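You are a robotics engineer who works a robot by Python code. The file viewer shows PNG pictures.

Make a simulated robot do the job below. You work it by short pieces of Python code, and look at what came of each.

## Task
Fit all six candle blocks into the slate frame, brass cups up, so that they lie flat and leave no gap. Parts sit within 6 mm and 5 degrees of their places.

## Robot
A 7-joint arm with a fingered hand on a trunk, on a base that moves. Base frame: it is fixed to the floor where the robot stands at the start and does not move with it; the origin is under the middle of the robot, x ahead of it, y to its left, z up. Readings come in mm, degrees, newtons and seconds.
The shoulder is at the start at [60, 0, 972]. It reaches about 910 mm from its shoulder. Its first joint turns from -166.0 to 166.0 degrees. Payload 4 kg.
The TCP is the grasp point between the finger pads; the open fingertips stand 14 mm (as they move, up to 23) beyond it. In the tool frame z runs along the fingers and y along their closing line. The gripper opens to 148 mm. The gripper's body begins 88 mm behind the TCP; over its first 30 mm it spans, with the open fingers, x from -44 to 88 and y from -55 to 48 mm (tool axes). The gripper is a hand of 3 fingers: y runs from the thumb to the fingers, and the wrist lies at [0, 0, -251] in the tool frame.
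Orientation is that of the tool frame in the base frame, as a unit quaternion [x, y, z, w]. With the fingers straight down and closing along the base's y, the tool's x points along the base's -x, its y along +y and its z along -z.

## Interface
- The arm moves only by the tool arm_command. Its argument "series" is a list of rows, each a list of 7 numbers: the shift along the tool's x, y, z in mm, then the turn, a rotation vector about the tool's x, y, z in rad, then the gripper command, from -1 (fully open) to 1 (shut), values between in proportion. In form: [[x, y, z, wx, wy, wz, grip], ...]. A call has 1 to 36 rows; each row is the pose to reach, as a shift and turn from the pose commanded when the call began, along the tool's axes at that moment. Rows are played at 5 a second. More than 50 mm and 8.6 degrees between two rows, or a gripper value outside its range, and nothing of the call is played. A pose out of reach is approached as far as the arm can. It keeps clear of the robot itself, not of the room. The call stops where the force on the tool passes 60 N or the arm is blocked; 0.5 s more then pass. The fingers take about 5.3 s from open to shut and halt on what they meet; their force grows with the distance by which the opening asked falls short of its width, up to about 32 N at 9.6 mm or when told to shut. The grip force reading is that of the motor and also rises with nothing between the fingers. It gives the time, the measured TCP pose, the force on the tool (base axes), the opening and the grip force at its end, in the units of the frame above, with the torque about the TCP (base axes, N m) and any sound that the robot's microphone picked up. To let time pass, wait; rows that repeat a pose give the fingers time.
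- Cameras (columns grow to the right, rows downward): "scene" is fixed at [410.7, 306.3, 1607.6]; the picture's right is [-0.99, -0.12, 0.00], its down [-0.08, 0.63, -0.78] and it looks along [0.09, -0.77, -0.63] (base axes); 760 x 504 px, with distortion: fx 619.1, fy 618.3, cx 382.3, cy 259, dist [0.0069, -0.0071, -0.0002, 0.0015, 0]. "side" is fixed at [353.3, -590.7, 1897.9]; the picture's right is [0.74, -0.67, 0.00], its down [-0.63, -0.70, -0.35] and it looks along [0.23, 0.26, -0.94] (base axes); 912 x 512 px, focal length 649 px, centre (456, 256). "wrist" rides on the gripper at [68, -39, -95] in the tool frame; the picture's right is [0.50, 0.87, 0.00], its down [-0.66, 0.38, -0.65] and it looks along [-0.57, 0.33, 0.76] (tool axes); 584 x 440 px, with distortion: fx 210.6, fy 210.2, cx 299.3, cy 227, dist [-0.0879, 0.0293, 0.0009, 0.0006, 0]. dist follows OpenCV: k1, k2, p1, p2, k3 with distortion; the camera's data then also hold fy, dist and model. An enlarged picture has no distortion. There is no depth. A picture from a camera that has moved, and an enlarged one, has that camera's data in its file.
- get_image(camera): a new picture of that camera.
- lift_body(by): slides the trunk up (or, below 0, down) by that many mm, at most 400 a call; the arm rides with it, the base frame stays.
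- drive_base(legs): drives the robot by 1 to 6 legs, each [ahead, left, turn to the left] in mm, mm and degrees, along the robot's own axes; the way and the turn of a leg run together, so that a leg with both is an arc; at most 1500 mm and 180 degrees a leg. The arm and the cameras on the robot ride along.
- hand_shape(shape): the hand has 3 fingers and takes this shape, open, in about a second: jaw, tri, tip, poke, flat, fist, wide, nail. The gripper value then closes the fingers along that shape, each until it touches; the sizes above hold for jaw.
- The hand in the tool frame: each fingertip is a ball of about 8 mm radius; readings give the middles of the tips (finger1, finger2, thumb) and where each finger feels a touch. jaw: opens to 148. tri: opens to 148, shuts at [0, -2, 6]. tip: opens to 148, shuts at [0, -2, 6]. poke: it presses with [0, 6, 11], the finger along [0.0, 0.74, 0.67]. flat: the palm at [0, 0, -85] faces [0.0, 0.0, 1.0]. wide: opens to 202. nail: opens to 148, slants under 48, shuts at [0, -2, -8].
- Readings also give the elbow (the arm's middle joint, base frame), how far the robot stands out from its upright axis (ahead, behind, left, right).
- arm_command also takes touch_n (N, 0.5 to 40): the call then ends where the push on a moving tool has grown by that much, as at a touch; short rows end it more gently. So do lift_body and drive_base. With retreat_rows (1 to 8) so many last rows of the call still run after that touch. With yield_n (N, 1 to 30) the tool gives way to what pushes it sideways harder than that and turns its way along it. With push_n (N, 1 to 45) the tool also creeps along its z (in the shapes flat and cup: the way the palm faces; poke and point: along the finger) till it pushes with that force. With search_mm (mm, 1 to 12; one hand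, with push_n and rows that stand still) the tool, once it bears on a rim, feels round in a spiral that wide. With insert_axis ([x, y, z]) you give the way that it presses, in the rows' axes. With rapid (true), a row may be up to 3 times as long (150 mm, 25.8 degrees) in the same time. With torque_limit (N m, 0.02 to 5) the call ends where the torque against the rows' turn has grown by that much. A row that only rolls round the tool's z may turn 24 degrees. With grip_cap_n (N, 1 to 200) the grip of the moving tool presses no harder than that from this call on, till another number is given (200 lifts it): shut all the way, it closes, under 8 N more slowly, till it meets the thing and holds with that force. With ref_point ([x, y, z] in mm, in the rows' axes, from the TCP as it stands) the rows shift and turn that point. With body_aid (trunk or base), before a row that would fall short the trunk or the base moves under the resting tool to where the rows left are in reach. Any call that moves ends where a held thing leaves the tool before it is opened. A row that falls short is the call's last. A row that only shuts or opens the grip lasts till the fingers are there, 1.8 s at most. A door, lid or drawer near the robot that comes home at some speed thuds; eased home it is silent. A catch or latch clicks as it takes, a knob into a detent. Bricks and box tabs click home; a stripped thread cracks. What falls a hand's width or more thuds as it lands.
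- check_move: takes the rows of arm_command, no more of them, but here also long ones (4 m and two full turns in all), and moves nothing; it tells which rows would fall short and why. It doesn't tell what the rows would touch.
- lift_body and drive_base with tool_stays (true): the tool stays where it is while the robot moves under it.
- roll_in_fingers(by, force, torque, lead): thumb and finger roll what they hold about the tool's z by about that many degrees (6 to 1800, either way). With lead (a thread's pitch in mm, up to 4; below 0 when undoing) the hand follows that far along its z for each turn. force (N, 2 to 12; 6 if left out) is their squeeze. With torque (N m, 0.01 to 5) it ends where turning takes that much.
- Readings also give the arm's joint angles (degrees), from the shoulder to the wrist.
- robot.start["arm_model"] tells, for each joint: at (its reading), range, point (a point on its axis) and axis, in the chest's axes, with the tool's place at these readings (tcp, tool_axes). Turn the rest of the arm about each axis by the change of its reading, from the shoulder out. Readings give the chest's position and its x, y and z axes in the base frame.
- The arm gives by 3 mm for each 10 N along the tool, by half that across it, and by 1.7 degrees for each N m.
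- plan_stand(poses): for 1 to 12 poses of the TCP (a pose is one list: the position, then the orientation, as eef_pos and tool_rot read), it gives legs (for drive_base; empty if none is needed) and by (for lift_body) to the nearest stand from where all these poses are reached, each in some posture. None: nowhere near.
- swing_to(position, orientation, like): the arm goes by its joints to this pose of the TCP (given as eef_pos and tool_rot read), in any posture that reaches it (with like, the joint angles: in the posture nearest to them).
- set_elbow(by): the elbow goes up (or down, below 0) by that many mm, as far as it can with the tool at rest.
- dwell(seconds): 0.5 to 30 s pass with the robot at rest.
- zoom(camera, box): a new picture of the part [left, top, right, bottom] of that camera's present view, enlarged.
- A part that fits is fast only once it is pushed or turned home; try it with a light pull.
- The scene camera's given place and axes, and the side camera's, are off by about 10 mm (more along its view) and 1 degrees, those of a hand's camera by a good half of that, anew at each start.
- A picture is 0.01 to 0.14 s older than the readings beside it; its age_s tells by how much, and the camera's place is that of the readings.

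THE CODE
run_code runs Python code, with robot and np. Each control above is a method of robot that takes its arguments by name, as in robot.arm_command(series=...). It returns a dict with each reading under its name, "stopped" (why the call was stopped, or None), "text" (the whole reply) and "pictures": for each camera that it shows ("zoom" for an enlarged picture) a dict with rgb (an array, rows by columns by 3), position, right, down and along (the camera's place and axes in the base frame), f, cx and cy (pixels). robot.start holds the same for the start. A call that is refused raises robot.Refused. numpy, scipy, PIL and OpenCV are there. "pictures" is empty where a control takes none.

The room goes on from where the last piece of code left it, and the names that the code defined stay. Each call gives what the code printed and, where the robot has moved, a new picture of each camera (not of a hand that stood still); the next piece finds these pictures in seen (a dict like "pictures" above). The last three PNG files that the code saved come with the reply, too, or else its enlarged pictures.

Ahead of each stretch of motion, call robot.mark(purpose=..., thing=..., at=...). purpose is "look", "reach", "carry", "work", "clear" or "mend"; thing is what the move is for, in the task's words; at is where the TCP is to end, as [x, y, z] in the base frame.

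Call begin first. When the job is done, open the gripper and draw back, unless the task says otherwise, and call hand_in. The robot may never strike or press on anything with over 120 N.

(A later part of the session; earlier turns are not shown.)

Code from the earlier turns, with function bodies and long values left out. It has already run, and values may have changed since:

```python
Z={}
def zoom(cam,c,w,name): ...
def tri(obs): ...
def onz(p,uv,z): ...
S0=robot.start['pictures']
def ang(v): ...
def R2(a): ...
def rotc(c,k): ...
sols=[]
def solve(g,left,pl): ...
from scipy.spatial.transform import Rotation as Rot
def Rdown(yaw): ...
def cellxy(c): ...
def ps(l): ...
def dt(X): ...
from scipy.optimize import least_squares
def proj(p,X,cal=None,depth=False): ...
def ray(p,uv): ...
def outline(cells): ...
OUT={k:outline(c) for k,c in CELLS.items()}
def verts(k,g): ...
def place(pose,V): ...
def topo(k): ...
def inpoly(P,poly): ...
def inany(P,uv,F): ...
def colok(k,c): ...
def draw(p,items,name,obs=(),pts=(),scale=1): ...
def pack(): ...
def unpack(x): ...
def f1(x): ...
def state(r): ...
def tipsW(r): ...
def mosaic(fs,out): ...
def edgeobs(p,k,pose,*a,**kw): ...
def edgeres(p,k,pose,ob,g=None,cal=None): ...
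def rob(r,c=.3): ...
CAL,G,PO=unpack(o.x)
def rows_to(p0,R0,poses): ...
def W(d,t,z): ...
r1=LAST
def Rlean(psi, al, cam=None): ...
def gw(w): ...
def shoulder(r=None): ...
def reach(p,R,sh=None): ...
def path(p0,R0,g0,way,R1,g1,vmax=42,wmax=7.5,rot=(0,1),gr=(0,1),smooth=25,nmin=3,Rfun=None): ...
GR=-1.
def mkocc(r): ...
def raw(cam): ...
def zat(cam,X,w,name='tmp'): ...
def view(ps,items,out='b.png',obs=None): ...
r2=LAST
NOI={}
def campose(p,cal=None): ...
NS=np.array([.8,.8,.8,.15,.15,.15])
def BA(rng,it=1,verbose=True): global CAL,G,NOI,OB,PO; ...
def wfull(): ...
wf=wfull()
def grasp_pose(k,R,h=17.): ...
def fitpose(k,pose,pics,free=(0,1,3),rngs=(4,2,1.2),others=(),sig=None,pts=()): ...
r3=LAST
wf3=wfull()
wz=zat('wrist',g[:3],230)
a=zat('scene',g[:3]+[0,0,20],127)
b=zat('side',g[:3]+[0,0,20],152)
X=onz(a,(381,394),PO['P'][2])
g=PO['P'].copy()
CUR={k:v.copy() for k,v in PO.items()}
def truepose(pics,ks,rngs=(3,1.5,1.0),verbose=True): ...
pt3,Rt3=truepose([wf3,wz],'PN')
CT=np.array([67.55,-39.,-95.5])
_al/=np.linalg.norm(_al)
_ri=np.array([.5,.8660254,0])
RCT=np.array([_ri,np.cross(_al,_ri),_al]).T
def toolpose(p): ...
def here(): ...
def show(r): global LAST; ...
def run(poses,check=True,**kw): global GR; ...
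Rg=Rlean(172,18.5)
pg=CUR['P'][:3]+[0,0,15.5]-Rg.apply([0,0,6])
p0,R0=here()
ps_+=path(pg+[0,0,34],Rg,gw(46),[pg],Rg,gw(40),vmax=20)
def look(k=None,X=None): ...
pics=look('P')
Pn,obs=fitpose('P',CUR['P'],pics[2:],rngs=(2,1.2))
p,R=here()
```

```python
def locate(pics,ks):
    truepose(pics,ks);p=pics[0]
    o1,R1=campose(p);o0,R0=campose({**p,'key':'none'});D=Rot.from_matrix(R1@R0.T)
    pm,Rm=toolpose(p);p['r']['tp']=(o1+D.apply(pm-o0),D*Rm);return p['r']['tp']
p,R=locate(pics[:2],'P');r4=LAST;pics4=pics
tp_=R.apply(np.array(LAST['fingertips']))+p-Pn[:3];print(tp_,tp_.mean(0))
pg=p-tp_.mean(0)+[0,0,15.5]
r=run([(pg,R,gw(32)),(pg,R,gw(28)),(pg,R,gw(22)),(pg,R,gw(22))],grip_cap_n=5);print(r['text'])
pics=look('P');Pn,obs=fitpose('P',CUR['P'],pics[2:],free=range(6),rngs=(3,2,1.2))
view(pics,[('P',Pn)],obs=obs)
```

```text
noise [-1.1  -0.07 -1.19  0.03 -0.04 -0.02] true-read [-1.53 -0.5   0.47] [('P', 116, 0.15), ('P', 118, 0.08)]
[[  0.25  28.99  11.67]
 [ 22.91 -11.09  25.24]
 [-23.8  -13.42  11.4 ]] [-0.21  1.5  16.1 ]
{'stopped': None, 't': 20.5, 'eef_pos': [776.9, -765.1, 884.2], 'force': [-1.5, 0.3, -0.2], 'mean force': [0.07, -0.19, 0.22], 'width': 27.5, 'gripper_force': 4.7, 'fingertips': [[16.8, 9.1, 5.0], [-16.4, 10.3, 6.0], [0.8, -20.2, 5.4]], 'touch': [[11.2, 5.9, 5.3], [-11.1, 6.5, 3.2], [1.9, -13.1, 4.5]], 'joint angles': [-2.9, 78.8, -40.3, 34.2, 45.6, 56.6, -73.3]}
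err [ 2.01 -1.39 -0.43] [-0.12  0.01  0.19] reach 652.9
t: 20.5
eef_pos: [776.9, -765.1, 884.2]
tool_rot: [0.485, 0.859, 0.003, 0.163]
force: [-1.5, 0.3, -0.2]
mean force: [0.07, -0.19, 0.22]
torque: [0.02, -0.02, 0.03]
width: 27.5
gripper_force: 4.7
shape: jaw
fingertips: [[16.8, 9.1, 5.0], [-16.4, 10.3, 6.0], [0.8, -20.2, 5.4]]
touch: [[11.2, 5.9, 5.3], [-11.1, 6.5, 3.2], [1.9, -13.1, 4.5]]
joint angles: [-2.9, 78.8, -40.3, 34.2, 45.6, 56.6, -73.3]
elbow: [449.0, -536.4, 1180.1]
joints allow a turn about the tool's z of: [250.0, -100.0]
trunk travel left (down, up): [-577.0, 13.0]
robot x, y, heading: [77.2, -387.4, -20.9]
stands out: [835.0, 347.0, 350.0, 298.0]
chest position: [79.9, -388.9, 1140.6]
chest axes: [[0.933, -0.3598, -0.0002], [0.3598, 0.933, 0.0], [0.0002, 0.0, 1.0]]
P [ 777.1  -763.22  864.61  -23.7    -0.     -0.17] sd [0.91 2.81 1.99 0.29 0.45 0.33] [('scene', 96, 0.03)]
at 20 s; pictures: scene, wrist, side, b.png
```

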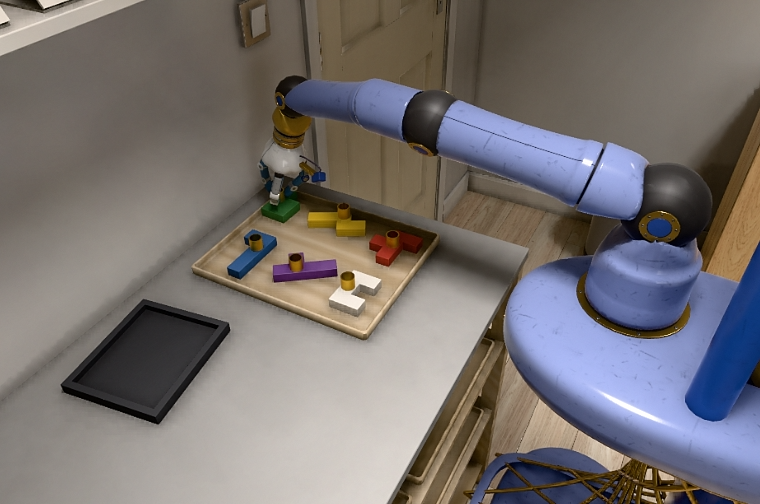

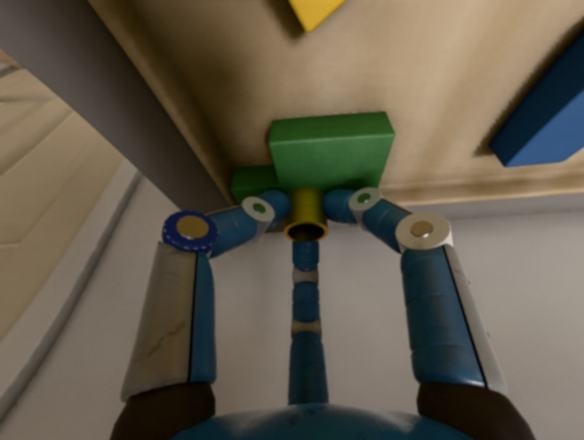

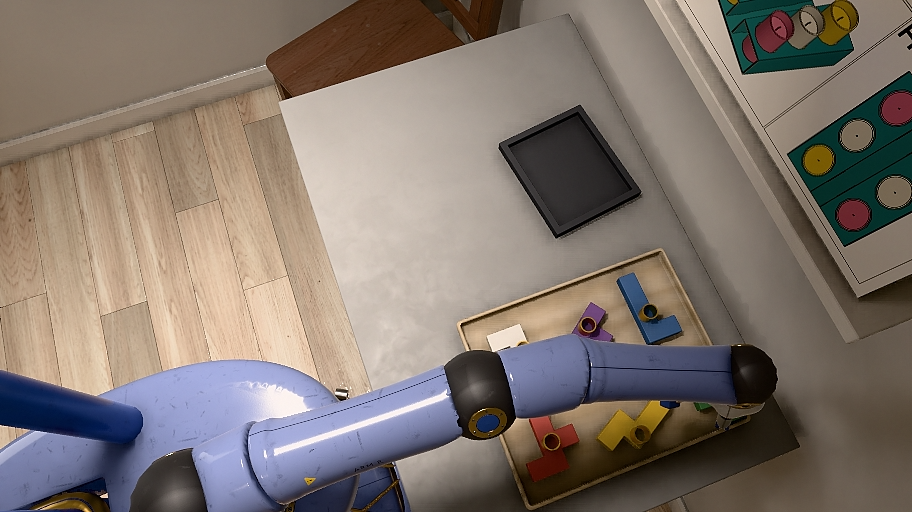

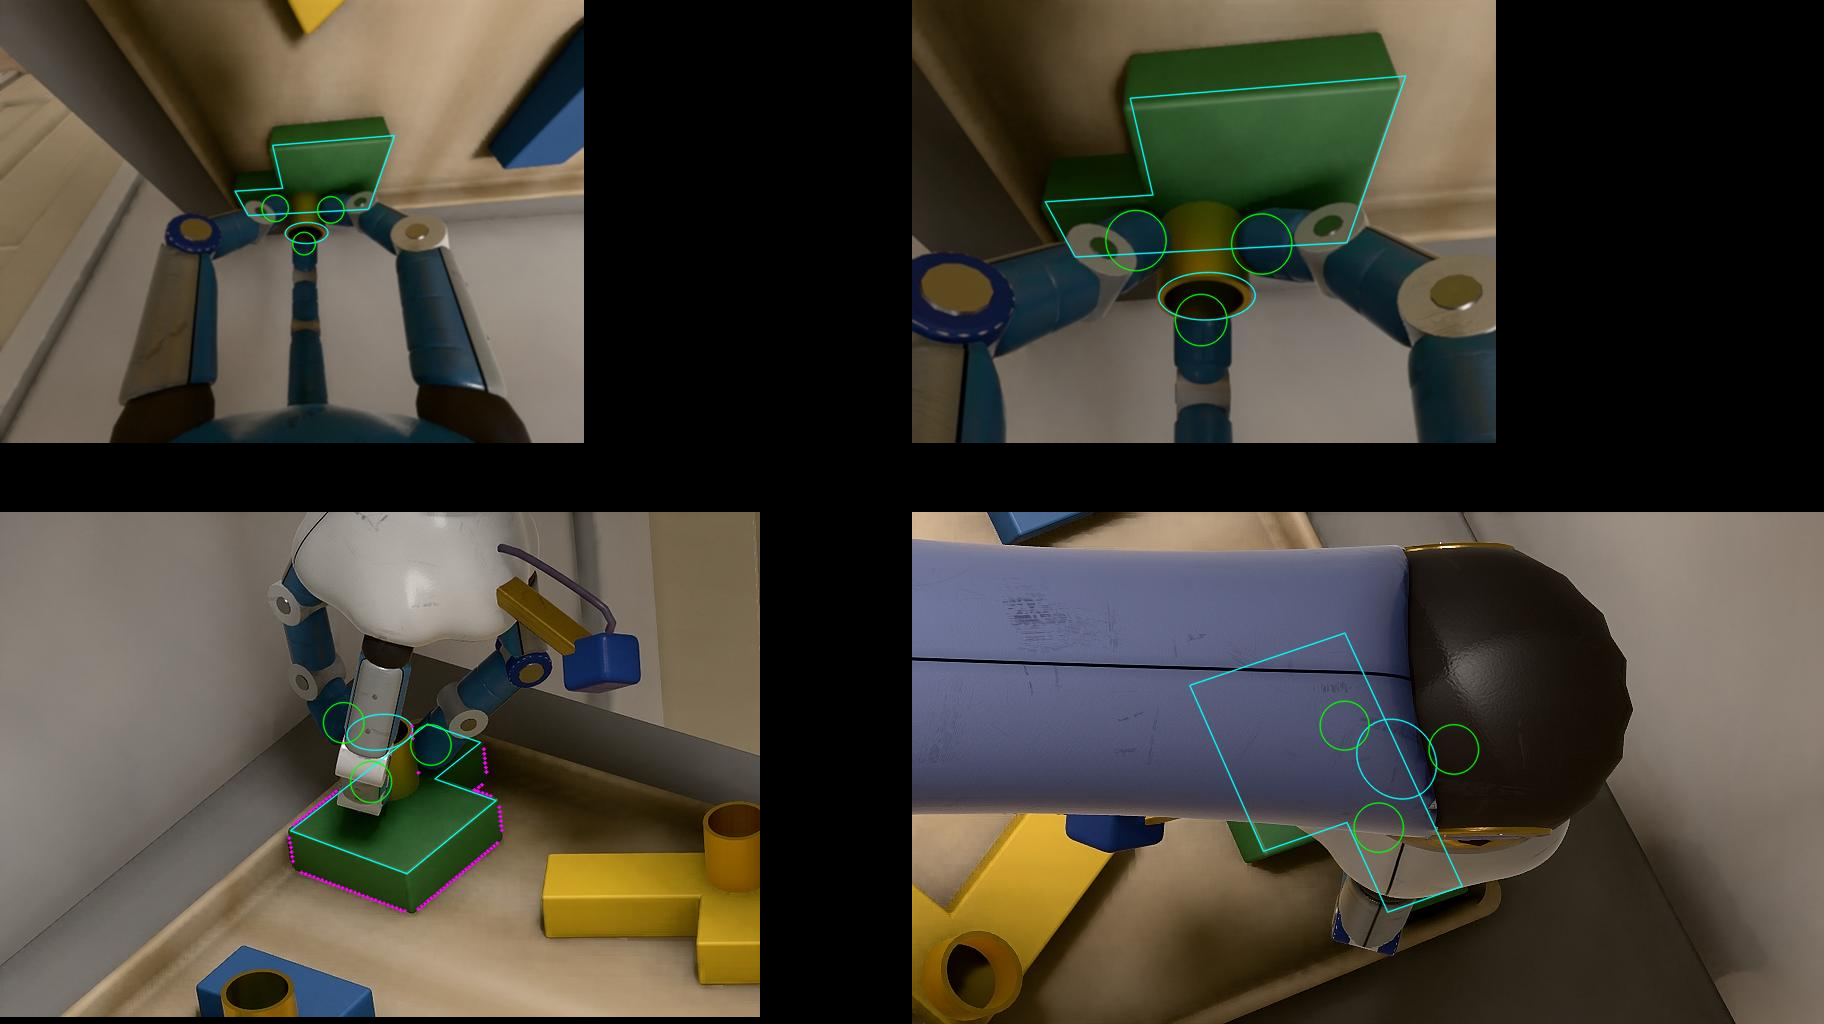

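```python
Pn,obs=fitpose('P',CUR['P'],pics[2:],rngs=(2,1.2));CUR['P']=Pn
p,R=locate(pics[:2],'P');r5=LAST;pics5=pics
def p2R(pose): return Rot.from_rotvec(np.radians([pose[4],pose[5],0]))*Rot.from_euler('z',pose[3],degrees=True)
def R2p(t,R):
    z=R.apply([0,0,1]);ax=np.cross([0,0,1],z);s=np.linalg.norm(ax);rv=ax/(s+1e-12)*np.arctan2(s,z[2])
    y=(Rot.from_rotvec(rv).inv()*R).as_rotvec()[2];return np.r_[t,np.degrees(y),np.degrees(rv[:2])]
def sethold(k):
    global HOLD
    p,R=here();HOLD=(R.inv().apply(CUR[k][:3]-p),R.inv()*p2R(CUR[k]))
def predict():
    p,R=here();return R2p(p+R.apply(HOLD[0]),R*HOLD[1])
def tool_for(pose):
    R=p2R(pose)*HOLD[1].inv();return np.array(pose[:3])-R.apply(HOLD[0]),R
sethold('P');print(HOLD[0])
p1=p+W(-4,3,25)
robot.mark(purpose='carry',thing='green candle block',at=p1.tolist())
r=run(path(p,R,GR,[p1],R,GR,vmax=12));print(r['text'])
CUR['P']=predict();pics=look('P')
for q in pics[:2]: q['sg']=2
Pn,obs=fitpose('P',CUR['P'],pics[1:],free=range(6),rngs=(6,3,2,1.2));print(CUR['P'])
view(pics,[('P',Pn)],obs=obs)
```

```text
P [ 777.39 -764.08  863.95  -23.78    0.      0.  ] sd [0.11 0.15 0.23] [('scene', 94, 0.05)]
noise [ 0.24 -0.73 -1.75  0.12  0.01  0.14] true-read [-1.64  1.19  0.04] [('P', 99, 0.13), ('P', 101, 0.08)]
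[ 4.66 -3.05 19.86]
{'stopped': None, 't': 22.3, 'eef_pos': [774.6, -759.5, 909.3], 'force': [0.9, -0.1, -0.4], 'width': 27.7, 'gripper_force': 5.2, 'fingertips': [[16.8, 9.1, 5.0], [-16.2, 10.8, 3.9], [0.0, -19.1, 5.6]], 'touch': [[11.0, 4.8, 4.7], [-10.1, 6.9, 3.2], [1.7, -12.6, 5.6]], 'joint angles': [-5.3, 75.9, -43.9, 38.3, 49.0, 57.8, -75.3]}
err [ 0.73 -1.27 -0.08] [-0.14 -0.17 -0.05] reach 647.6
t: 22.3
eef_pos: [774.6, -759.5, 909.3]
tool_rot: [0.485, 0.859, 0.003, 0.163]
force: [0.9, -0.1, -0.4]
torque: [-0.02, 0.0, -0.01]
width: 27.7
gripper_force: 5.2
shape: jaw
fingertips: [[16.8, 9.1, 5.0], [-16.2, 10.8, 3.9], [0.0, -19.1, 5.6]]
touch: [[11.0, 4.8, 4.7], [-10.1, 6.9, 3.2], [1.7, -12.6, 5.6]]
joint angles: [-5.3, 75.9, -43.9, 38.3, 49.0, 57.8, -75.3]
elbow: [449.9, -524.8, 1200.4]
joints allow a turn about the tool's z of: [250.0, -100.0]
trunk travel left (down, up): [-577.0, 13.0]
robot x, y, heading: [77.2, -387.4, -20.9]
stands out: [831.0, 347.0, 350.0, 298.0]
chest position: [79.5, -388.6, 1142.8]
chest axes: [[0.9331, -0.3597, -0.0002], [0.3597, 0.9331, 0.0], [0.0002, 0.0, 1.0]]
P [ 775.49 -761.05  887.71  -23.12   -3.31   -3.27] sd [0.17 0.33 0.3  0.26 0.37 0.36] [('wrist', 61, 0.14), ('scene', 95, 0.03), ('side', 2, 0.11)]
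[ 775.52 -761.17  888.88  -23.82   -0.14   -0.17]
at 22 s; pictures: scene, wrist, side, b.png
```

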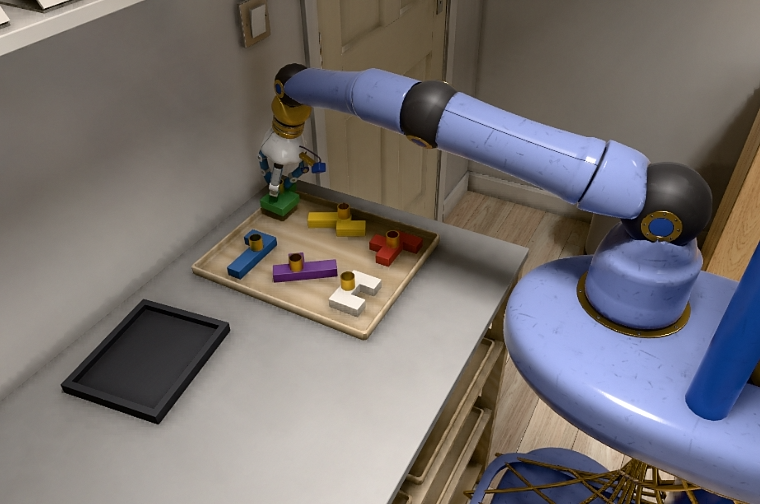

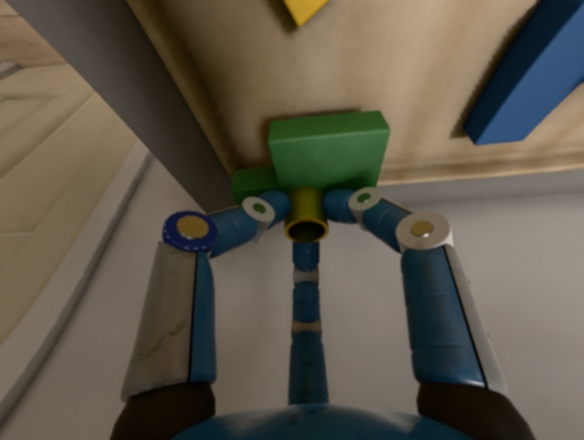

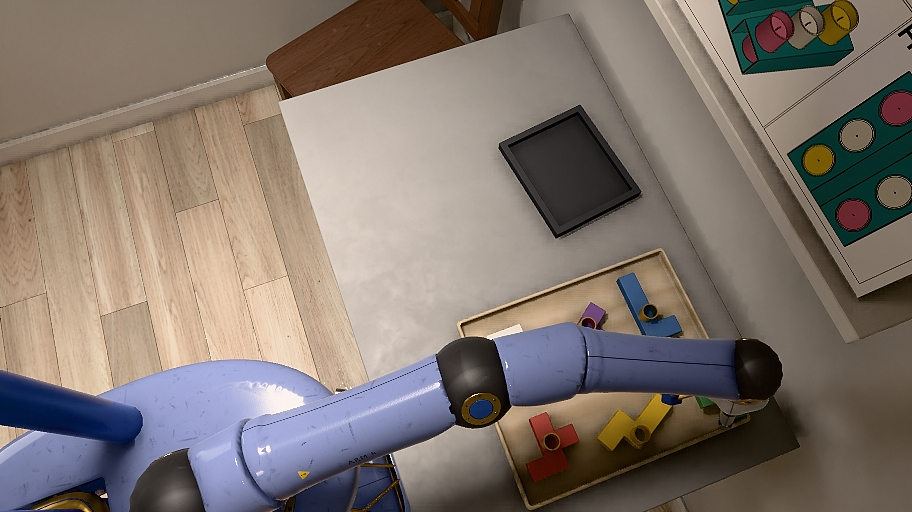

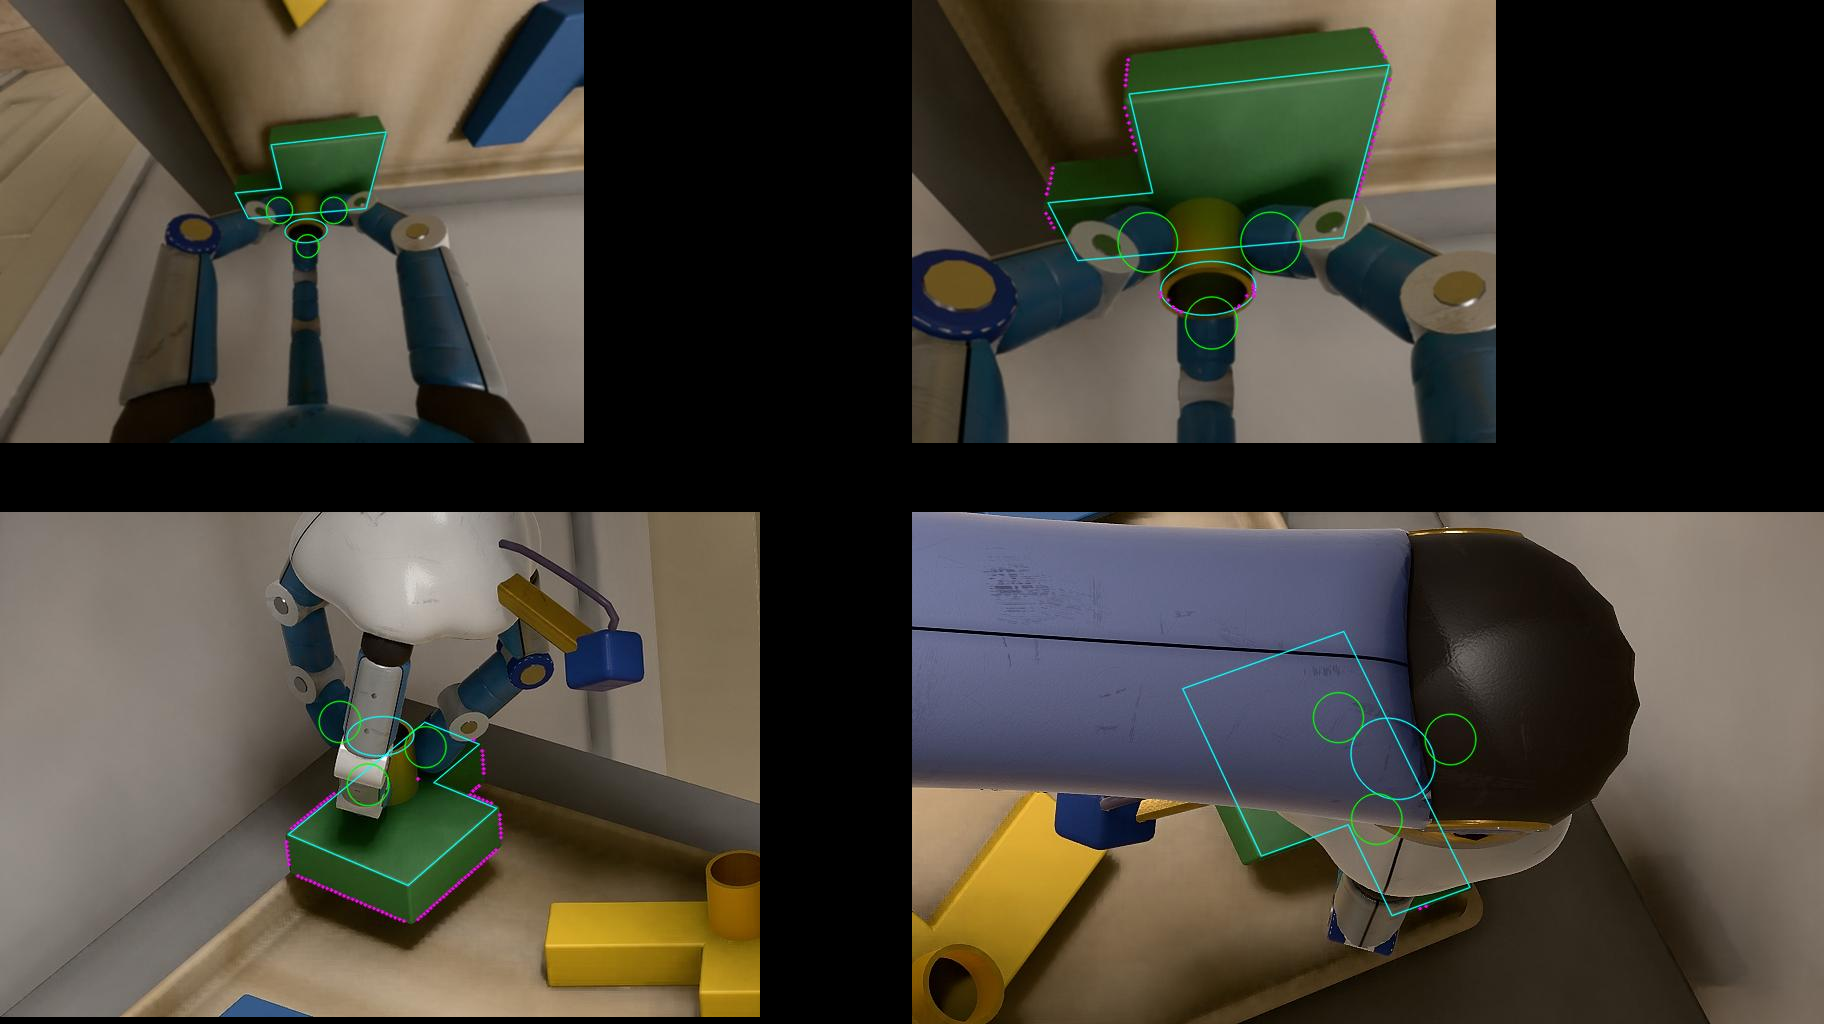

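```python
CUR['P']=Pn;sethold('P')
SOL=sols[0][1]
def target(k,dx=0,dy=0,dz=0,dyaw=0):
    (cx,cy),q=SOL[k];f=CUR['fr']
    return np.r_[f[:2]+R2(f[3])@(G['pitch']*np.array([cx-2,cy-2.5])+[dx,dy]),f[2]-G['fd']+G['h']+dz,f[3]+90*q+dyaw,0,0]
def rel(k,pose=None):
    pose=CUR[k] if pose is None else pose;t=target(k);Q=R2(-CUR['fr'][3])
    return np.r_[Q@(pose[:2]-t[:2]),pose[2]-t[2],(pose[3]-t[3]+180)%360-180,Q@pose[4:6]]
print('rack',dt(onz(Z['sc_rack'],(407,466),0)),dt(onz(Z['wr0'],(284,48),0)),dt(onz(Z['wr0'],(446,240),0)),'edge',dt(onz(S0['scene'],(388,503),PO['fr'][2]-G['fh'])))
tg=target('P',dz=52);tg[:3]+=W(-3,-285,0)
p1,R1=tool_for(tg);p,R=here();print(reach(p1,R1))
ps_=path(p,R,GR,[p+W(-22,12,36),p1],R1,GR,vmax=30,wmax=7,rot=(.12,1));print(len(ps_),max(reach(a,b) for a,b,_ in ps_))
robot.mark(purpose='carry',thing='green candle block',at=tool_for(target('P'))[0].tolist())
r=run(ps_)
if r and not r['stopped']:
    r=robot.drive_base(legs=[[3,282,0]]);show(r);print(dt(shoulder()),r['robot x, y, heading'])
```

```text
rack [ 484.18 -519.31    0.  ] [ 486.27 -522.4     0.  ] [489.52 336.61   0.  ] edge [478.24  57.77 839.1 ]
635.1143942560607
19 643.8274651738051
{'stopped': None, 't': 26.6, 'eef_pos': [766.0, -506.0, 941.7], 'force': [0.6, -0.5, -0.9], 'width': 29.2, 'gripper_force': 5.2, 'fingertips': [[16.3, 9.0, 4.7], [-16.7, 8.7, 3.4], [-0.1, -18.7, 3.5]], 'touch': [[11.4, 5.3, 5.2], [-8.5, 8.2, 3.6], [2.3, -12.4, 4.9]], 'joint angles': [-15.2, 65.5, -22.4, 45.3, 35.9, 75.1, -157.2]}
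err [0.65 0.15 1.65] [-0.05  0.26 -0.03] reach 636.6
{'stopped': None, 't': 29.0, 'eef_pos': [868.7, -252.3, 941.7], 'force': [0.5, -0.1, -0.9], 'width': 28.4, 'gripper_force': 5.4, 'fingertips': [[16.3, 9.9, 5.4], [-16.1, 10.2, 4.8], [-0.1, -18.7, 3.5]], 'touch': [[10.3, 6.0, 5.1], [-9.5, 7.5, 2.8], [2.0, -13.2, 5.2]], 'joint angles': [-15.2, 65.5, -22.3, 45.3, 35.9, 75.1, -157.1]}
[ 278.38  -56.67 1142.2 ] [183.0, -132.4, -21.5]
at 29 s; pictures: scene, wrist, side
```

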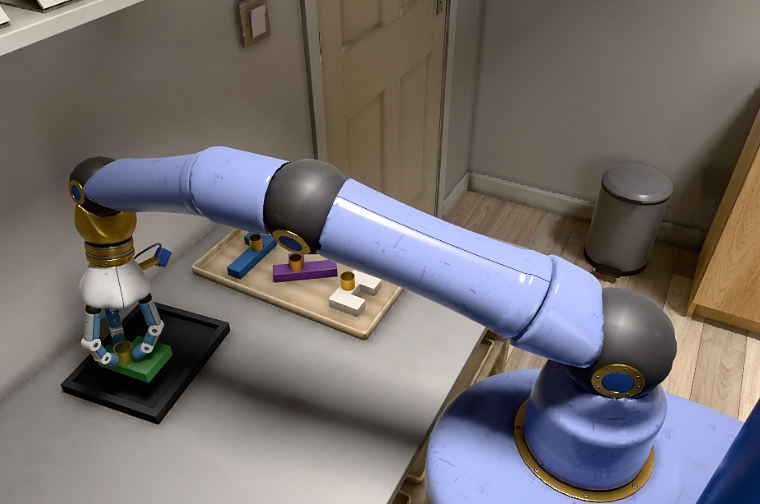

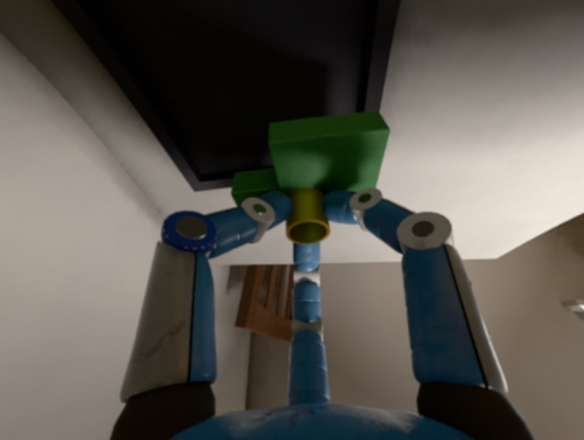

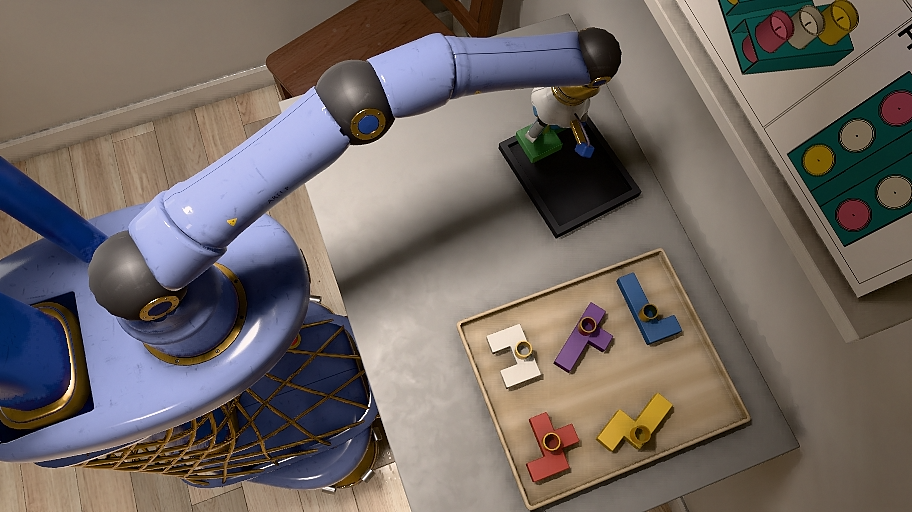

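```python
def measure(k,rngs=(5,3,2,1.2),usew=False,pred=True,draw_=True):
    global pics,obs
    if pred: CUR[k]=predict()
    print('pred',rel(k))
    pics=look(k)
    for q in pics[:2]: q['sg']=3
    CUR[k],obs=fitpose(k,CUR[k],pics[1:] if usew else pics[2:],free=range(6),rngs=rngs);print('rel',rel(k))
    if draw_: view(pics,[(k,CUR[k]),('fr',CUR['fr'])],obs=obs)
measure('P');r6=LAST;pics6=pics
locate(pics[:2],['P','fr']);sethold('P');print(HOLD[0],np.degrees(np.arccos(-HOLD[1].apply([0,0,1])[2])))
```

```text
pred [  1.03 -11.84  50.71  -0.48  -0.12   0.37]
P [ 868.94 -251.2   922.32   76.17    0.21   -1.3 ] sd [0.11 0.09 0.15 0.17 0.34 0.29] [('scene', 114, 0.09), ('side', 90, 0.05)]
rel [  2.33 -10.98  55.22  -0.58   0.5   -1.22]
noise [-0.39  2.11 -1.9  -0.02 -0.21 -0.09] true-read [ 0.76 -0.6   2.82] [('P', 102, 0.16), ('fr', 73, 0.1), ('P', 102, 0.06), ('fr', 50, 0.12)]
[ 3.57 -2.51 19.61] 13.905387471766737
at 29 s; pictures: b.png
```

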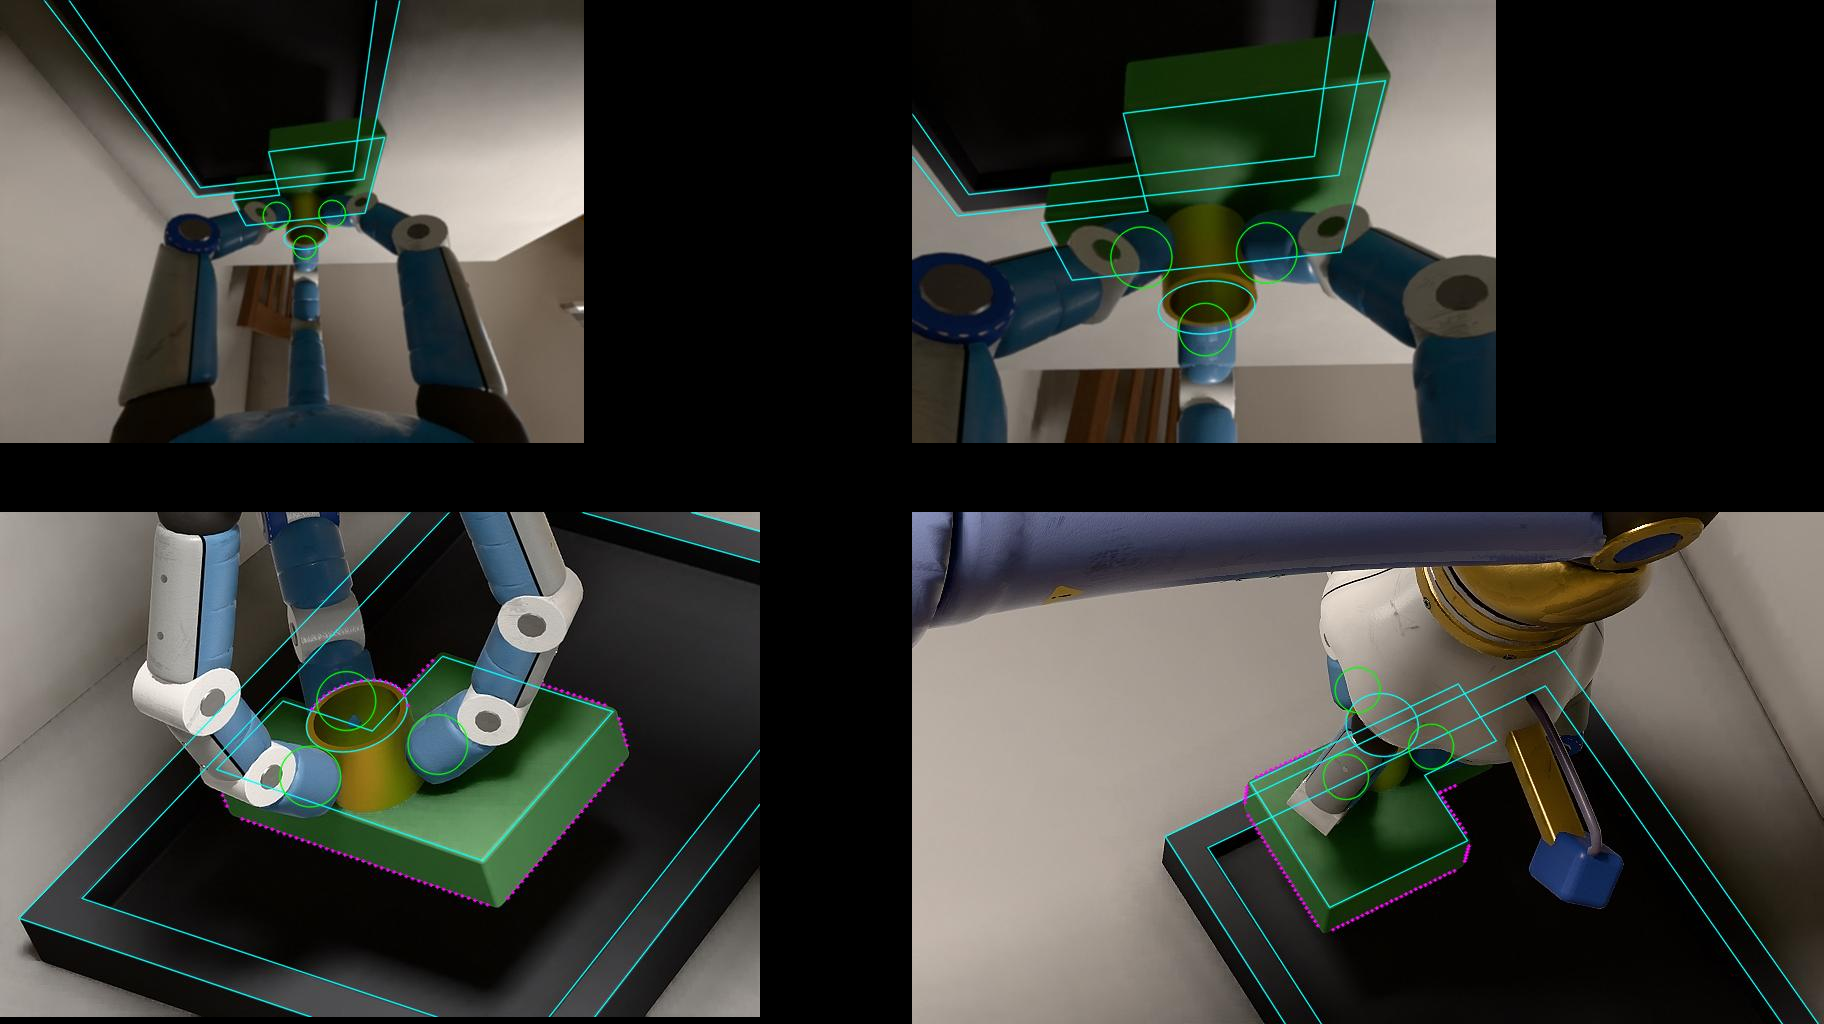

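```python
def goto_rel(k,wps,vmax=18,smooth=8,extra=(),nmin=3,**kw):
    p,R=here();tl=[tool_for(target(k,*w)) for w in wps]
    ps_=path(p,R,GR,[t[0] for t in tl],tl[-1][1],GR,vmax=vmax,smooth=smooth,rot=(0,.6),nmin=nmin)
    ps_+=[(ps_[-1][0],ps_[-1][1],g) for g in extra]
    return run(ps_,**kw)
r=goto_rel('P',[(2.7,-3,20),(2.5,-2.5,3.5)])
measure('P',rngs=(3,2,1.2));locate(pics[:2],['P','fr']);sethold('P')
```

```text
{'stopped': None, 't': 30.5, 'eef_pos': [871.9, -243.5, 888.8], 'force': [-0.1, 0.1, -0.5], 'width': 28.5, 'gripper_force': 4.7, 'fingertips': [[16.3, 9.9, 5.4], [-16.1, 8.6, 3.7], [-0.1, -18.7, 3.5]], 'touch': [[11.4, 5.6, 5.4], [-8.9, 6.5, 2.8], [1.2, -13.3, 4.6]], 'joint angles': [-15.0, 71.4, -20.8, 42.2, 35.5, 72.7, -156.5]}
err [-0.13  1.62  0.33] [ 0.22 -0.12  0.04] reach 640.4
pred [ 2.02 -0.87  3.83  0.04  0.24 -0.07]
P [ 871.61 -243.03  871.34   76.63    2.47   -0.73] sd [0.11 0.09 0.15 0.18 0.35 0.31] [('scene', 108, 0.07), ('side', 91, 0.04)]
rel [ 3.06 -2.42  4.24 -0.12  2.57 -0.14]
noise [-0.94 -0.88 -1.11  0.06 -0.04 -0.05] true-read [ 0.48 -1.74 -0.23] [('P', 93, 0.15), ('P', 98, 0.06)]
at 31 s; pictures: scene, wrist, side, b.png
```

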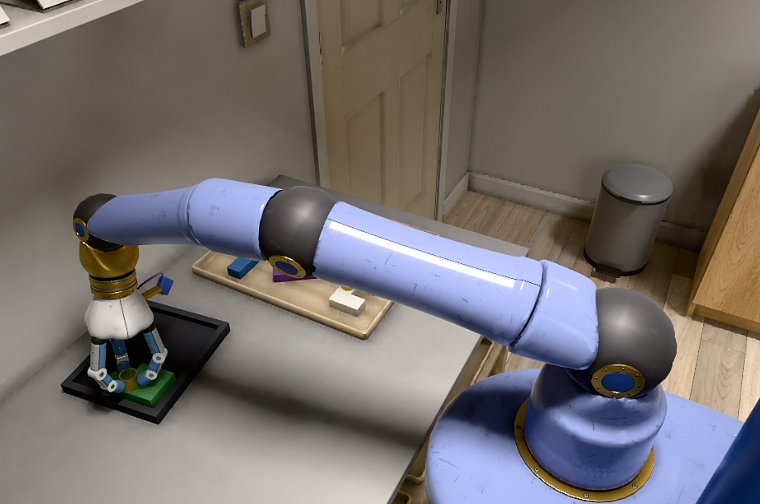

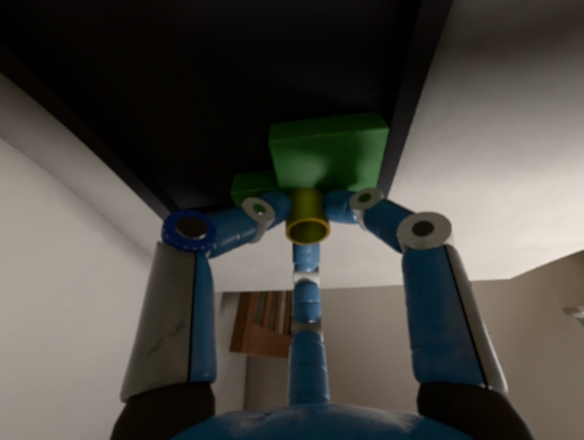

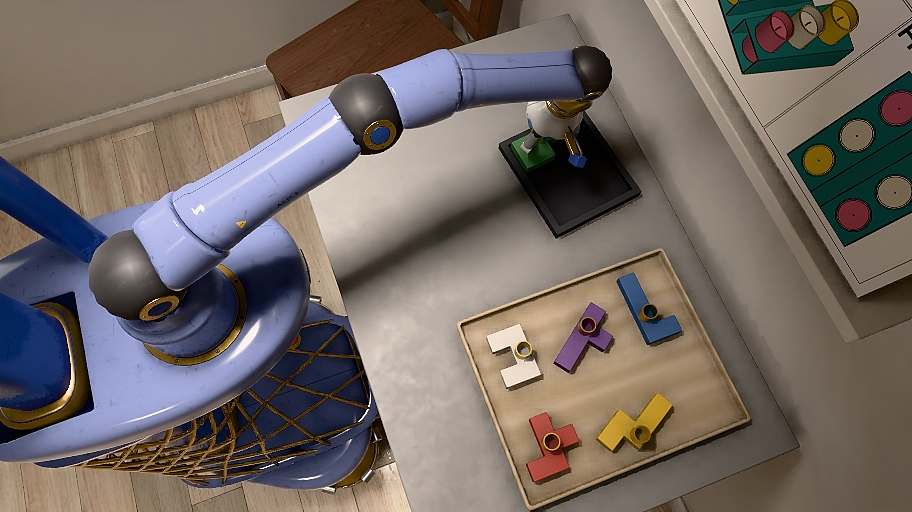

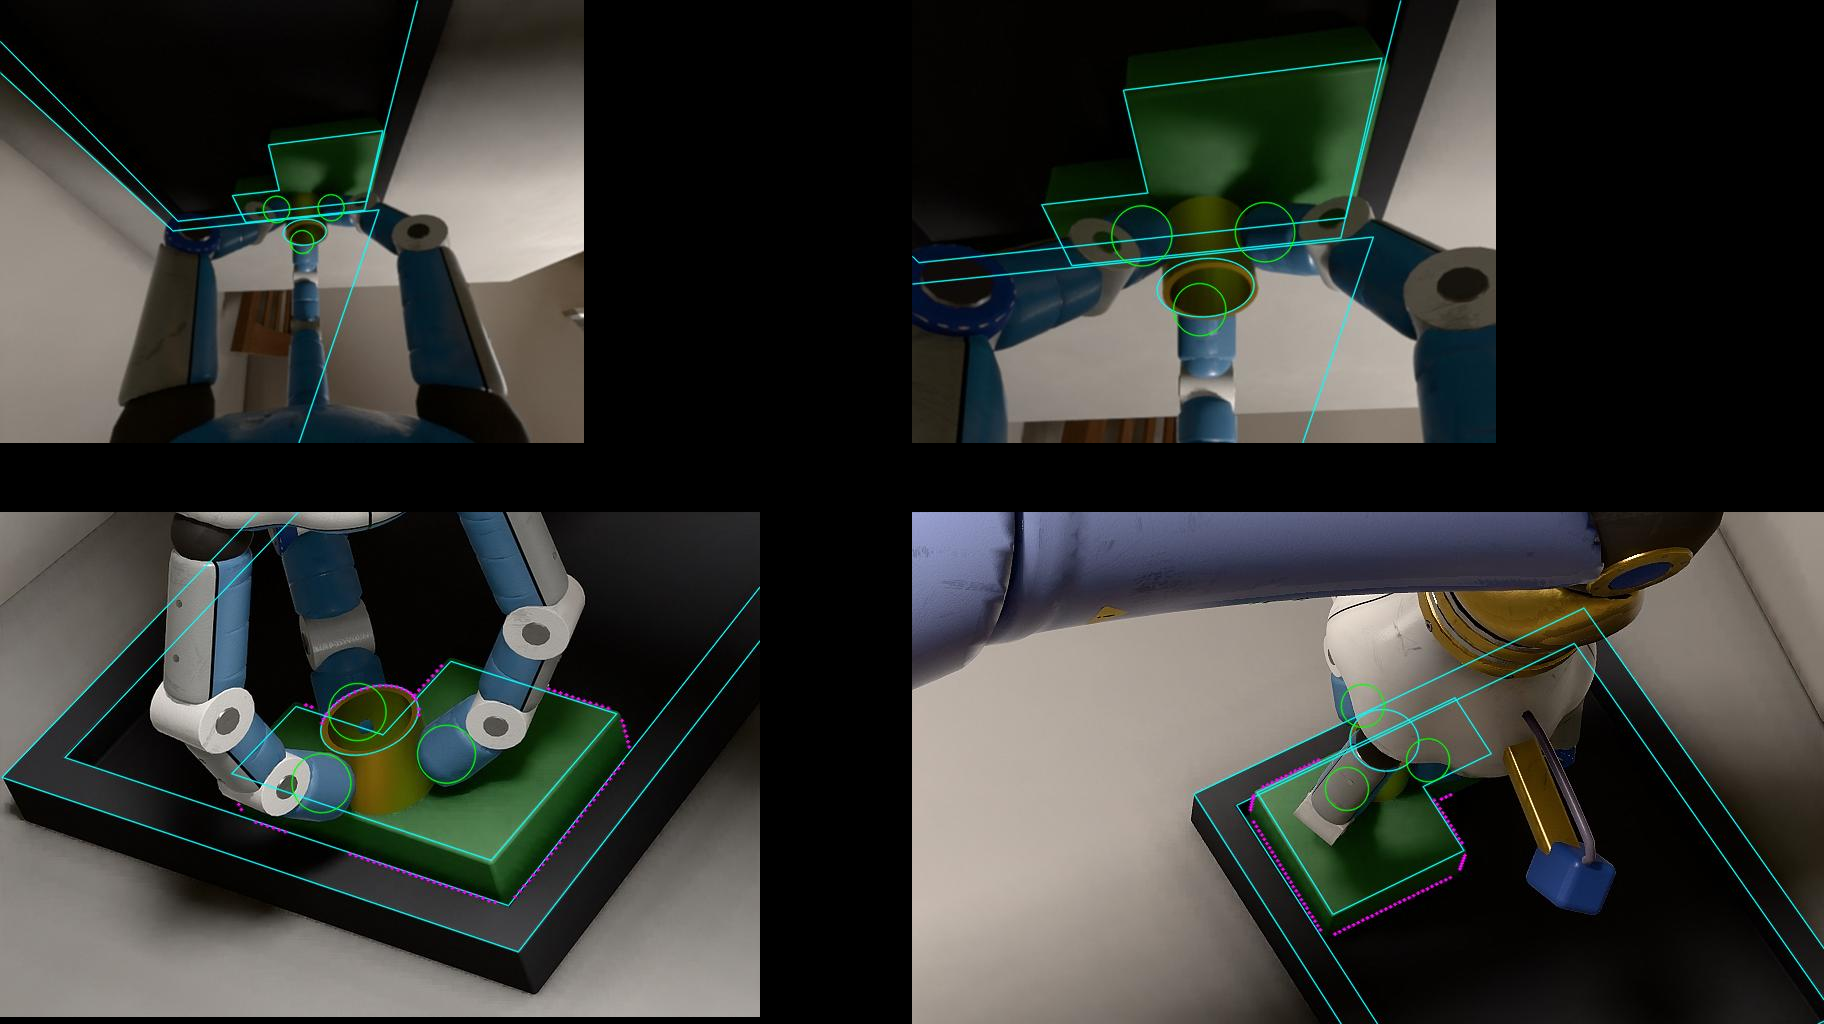

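```python
def solid(Q,skip,m=.0):
    out=np.zeros(len(Q),bool)
    for j,pose in CUR.items():
        if j==skip: continue
        Lq=p2R(pose).inv().apply(Q-pose[:3])
        if np.abs(Lq[:,:2]).max(1).min()>130: continue
        if j=='fr':
            a=np.abs(Lq[:,:2])-[G['fx'],G['fy']];a=a.max(1)
            out|=(a>-m)&(a<G['fw']+m)&(Lq[:,2]<1.0)
        else:
            V,Nn=OUT[j];out|=inpoly(Lq[:,:2],V*G['pitch']-Nn*(G['gap']-m))&(Lq[:,2]<1.0)&(Lq[:,2]>-G['h']-1)
            out|=(np.hypot(Lq[:,0],Lq[:,1])<G['cr']+1.5)&(Lq[:,2]>0)&(Lq[:,2]<G['ch']+1.5)
    return out
def occ3(k,base):
    def occ(p,X):
        o=campose(p)[0];D=o-X;D/=np.linalg.norm(D,axis=1)[:,None]
        s=np.r_[np.arange(3.,30,1.),np.arange(30,100,3.)]
        m=solid((X[:,None]+D[:,None]*s[None,:,None]).reshape(-1,3),k).reshape(len(X),-1).any(1)
        return m|base(p,X) if base else m
    return occ
def fitj(k,pics,free=range(6),rngs=(3,2,1.2),static=(),quiet=False):
    pose=CUR[k].copy();p00=pose.copy();free=list(free);key=pics[0]['r']['t'];NOI.setdefault(key,np.zeros(6));nf=len(free)
    for rng in rngs:
        obs=[(p,k,edgeobs(p,k,pose,rng,occ=occ3(k,p.get('occ')),thr=3)) for p in pics]
        obs+=[(p,j,edgeobs(p,j,CUR[j],rng,occ=occ3(j,p.get('occ')),thr=3)) for p in pics if p['cam']=='wrist' for j in static]
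        obs=[o for o in obs if o[2] is not None]
        def f(x):
            q=pose.copy();q[free]=x[:nf];cal={**CAL,key:x[nf:]}
            return np.concatenate([rob(edgeres(p,j,q if j==k else CUR[j],ob,None,cal),max(.3,rng/4))/.6 for p,j,ob in obs]+[(x[:nf]-p00[free])/5,x[nf:]/[1.5,1.5,1.5,.15,.15,.15]])
        o=least_squares(f,np.r_[pose[free],NOI[key]]);pose[free]=o.x[:nf];NOI[key]=o.x[nf:];CUR[k]=pose.copy()
    sd=np.sqrt(np.diag(np.linalg.inv(o.jac.T@o.jac)))[:nf]
    if not quiet: print(k,pose,'sd',sd,'noi',NOI[key],[(p['cam'],j,len(ob),round(float(np.median(abs(edgeres(p,j,CUR[j],ob)))),2)) for p,j,ob in obs])
    return obs
def settp(p):
    o1,R1=campose(p);o0,R0=campose({**p,'key':'none'});D=Rot.from_matrix(R1@R0.T)
    pm,Rm=toolpose(p);p['r']['tp']=(o1+D.apply(pm-o0),D*Rm)
def measure(k,rngs=(5,3,2,1.2),pred=True,free=range(6),static=(),new=True):
    global pics,obs
    if pred: CUR[k]=predict();print('pred',rel(k))
    if new: pics=look(k)
    obs=fitj(k,[pics[0]]+list(pics[2:]),free,rngs,static);settp(pics[0]);sethold(k)
    print('rel',rel(k),'hold',HOLD[0],'lean',round(np.degrees(np.arccos(-HOLD[1].apply([0,0,1])[2])),1))
    view(pics,[(k,CUR[k])],obs=obs)
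CUR['P'][4:]=0
measure('P',rngs=(2,1.2),pred=False,new=False)
```

```text
P [ 871.6  -243.03  871.33   76.61    2.45   -0.72] sd [0.1  0.09 0.14 0.14 0.32 0.24] noi [-1.   -1.11 -0.97  0.02 -0.02 -0.01] [('wrist', 'P', 100, 0.11), ('scene', 'P', 101, 0.07), ('side', 'P', 91, 0.04)]
rel [ 3.05 -2.42  4.23 -0.14  2.55 -0.14] hold [ 3.34 -2.48 18.81] lean 11.6
at 31 s; pictures: b.png
```

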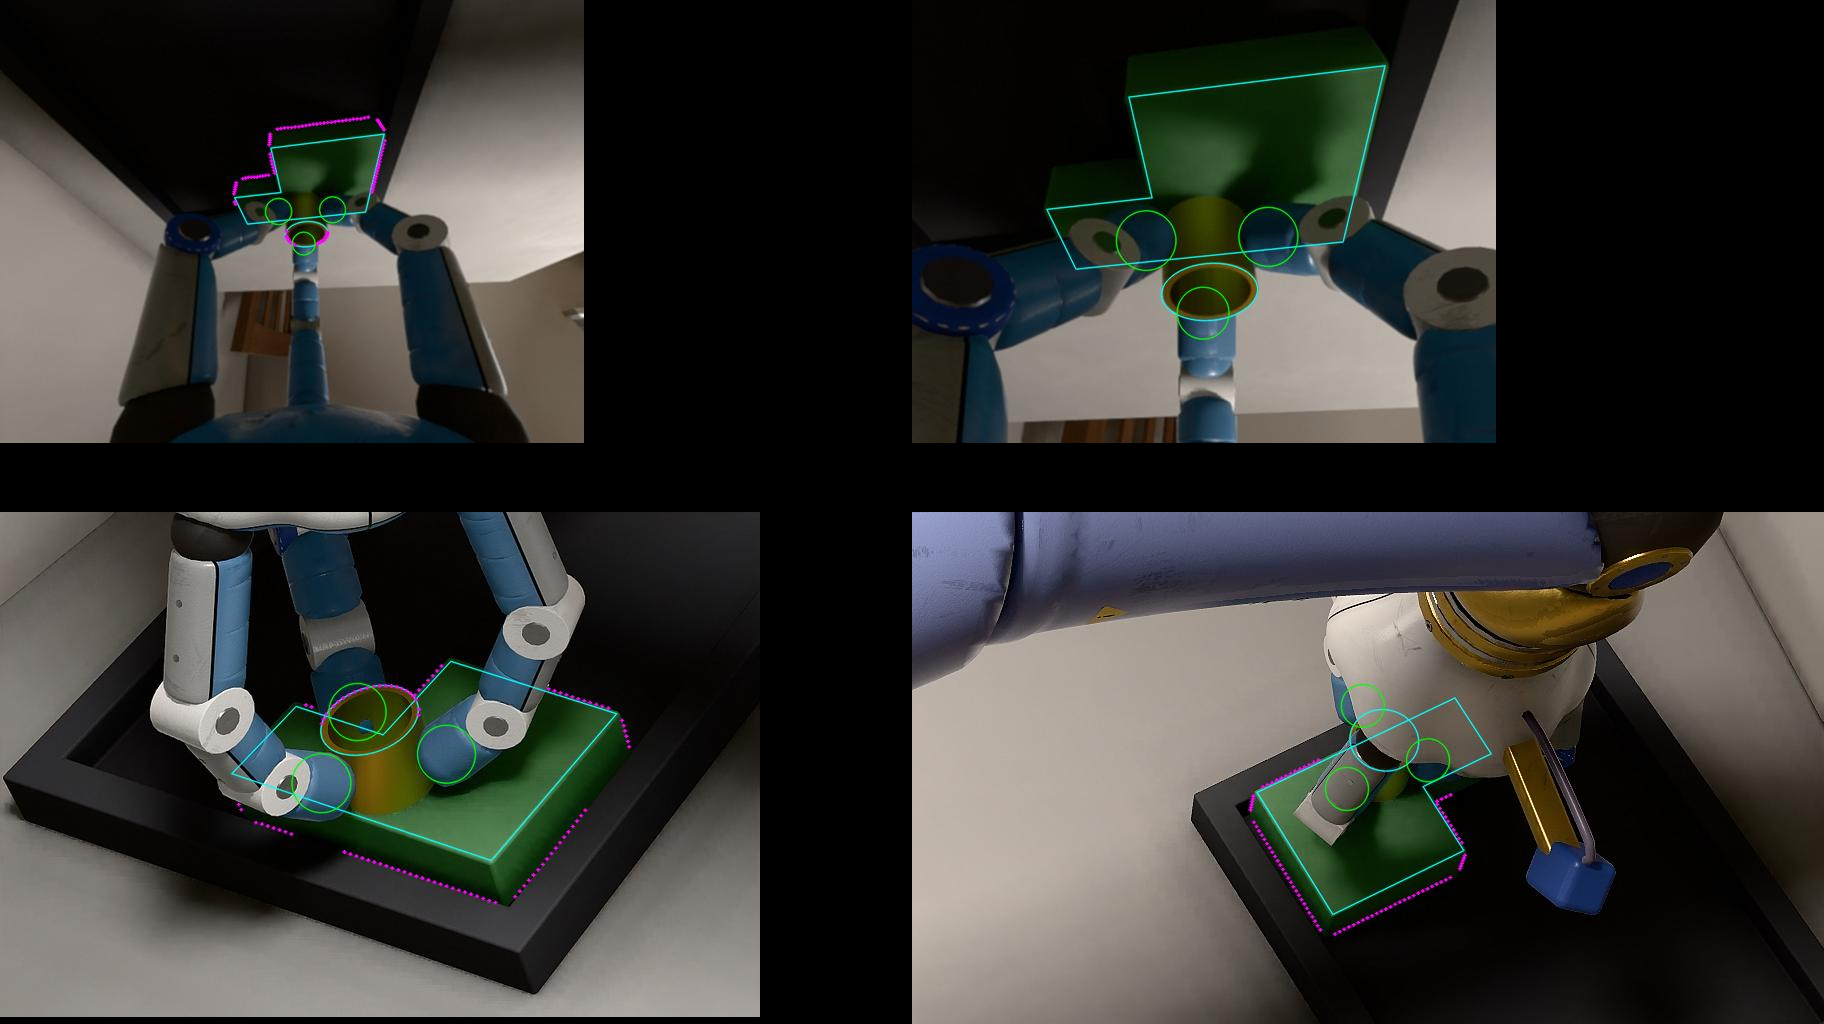

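```python
r=goto_rel('P',[(-.7,.7,1.8),(-.8,.8,-.3)],vmax=3,smooth=1.5)
measure('P',rngs=(3,2,1.2))
```

```text
{'stopped': None, 't': 32.2, 'eef_pos': [867.7, -238.6, 886.8], 'force': [-0.4, -0.2, 0.3], 'width': 28.1, 'gripper_force': 5.4, 'fingertips': [[16.5, 8.6, 4.2], [-16.2, 10.5, 3.7], [0.0, -18.8, 5.2]], 'touch': [[11.1, 6.1, 5.0], [-9.7, 6.9, 3.0], [1.4, -13.1, 4.9]], 'joint angles': [-17.2, 71.0, -22.0, 43.7, 33.7, 71.7, -155.0]}
err [ 0.13  1.96 -0.11] [-0.37  0.47  0.03] reach 639.8
pred [-1.24  2.58 -0.41  0.03 -0.47  0.37]
P [ 868.39 -238.76  867.14   76.75   -0.08    0.09] sd [0.16 0.1  0.17 0.2  0.38 0.31] noi [-0.43 -0.77 -1.3   0.02 -0.01 -0.02] [('wrist', 'P', 98, 0.13), ('scene', 'P', 44, 0.04), ('side', 'P', 58, 0.05)]
rel [-1.06  0.99  0.04 -0.01 -0.1   0.07] hold [ 3.38 -2.35 18.51] lean 11.3
at 32 s; pictures: scene, wrist, side, b.png
```

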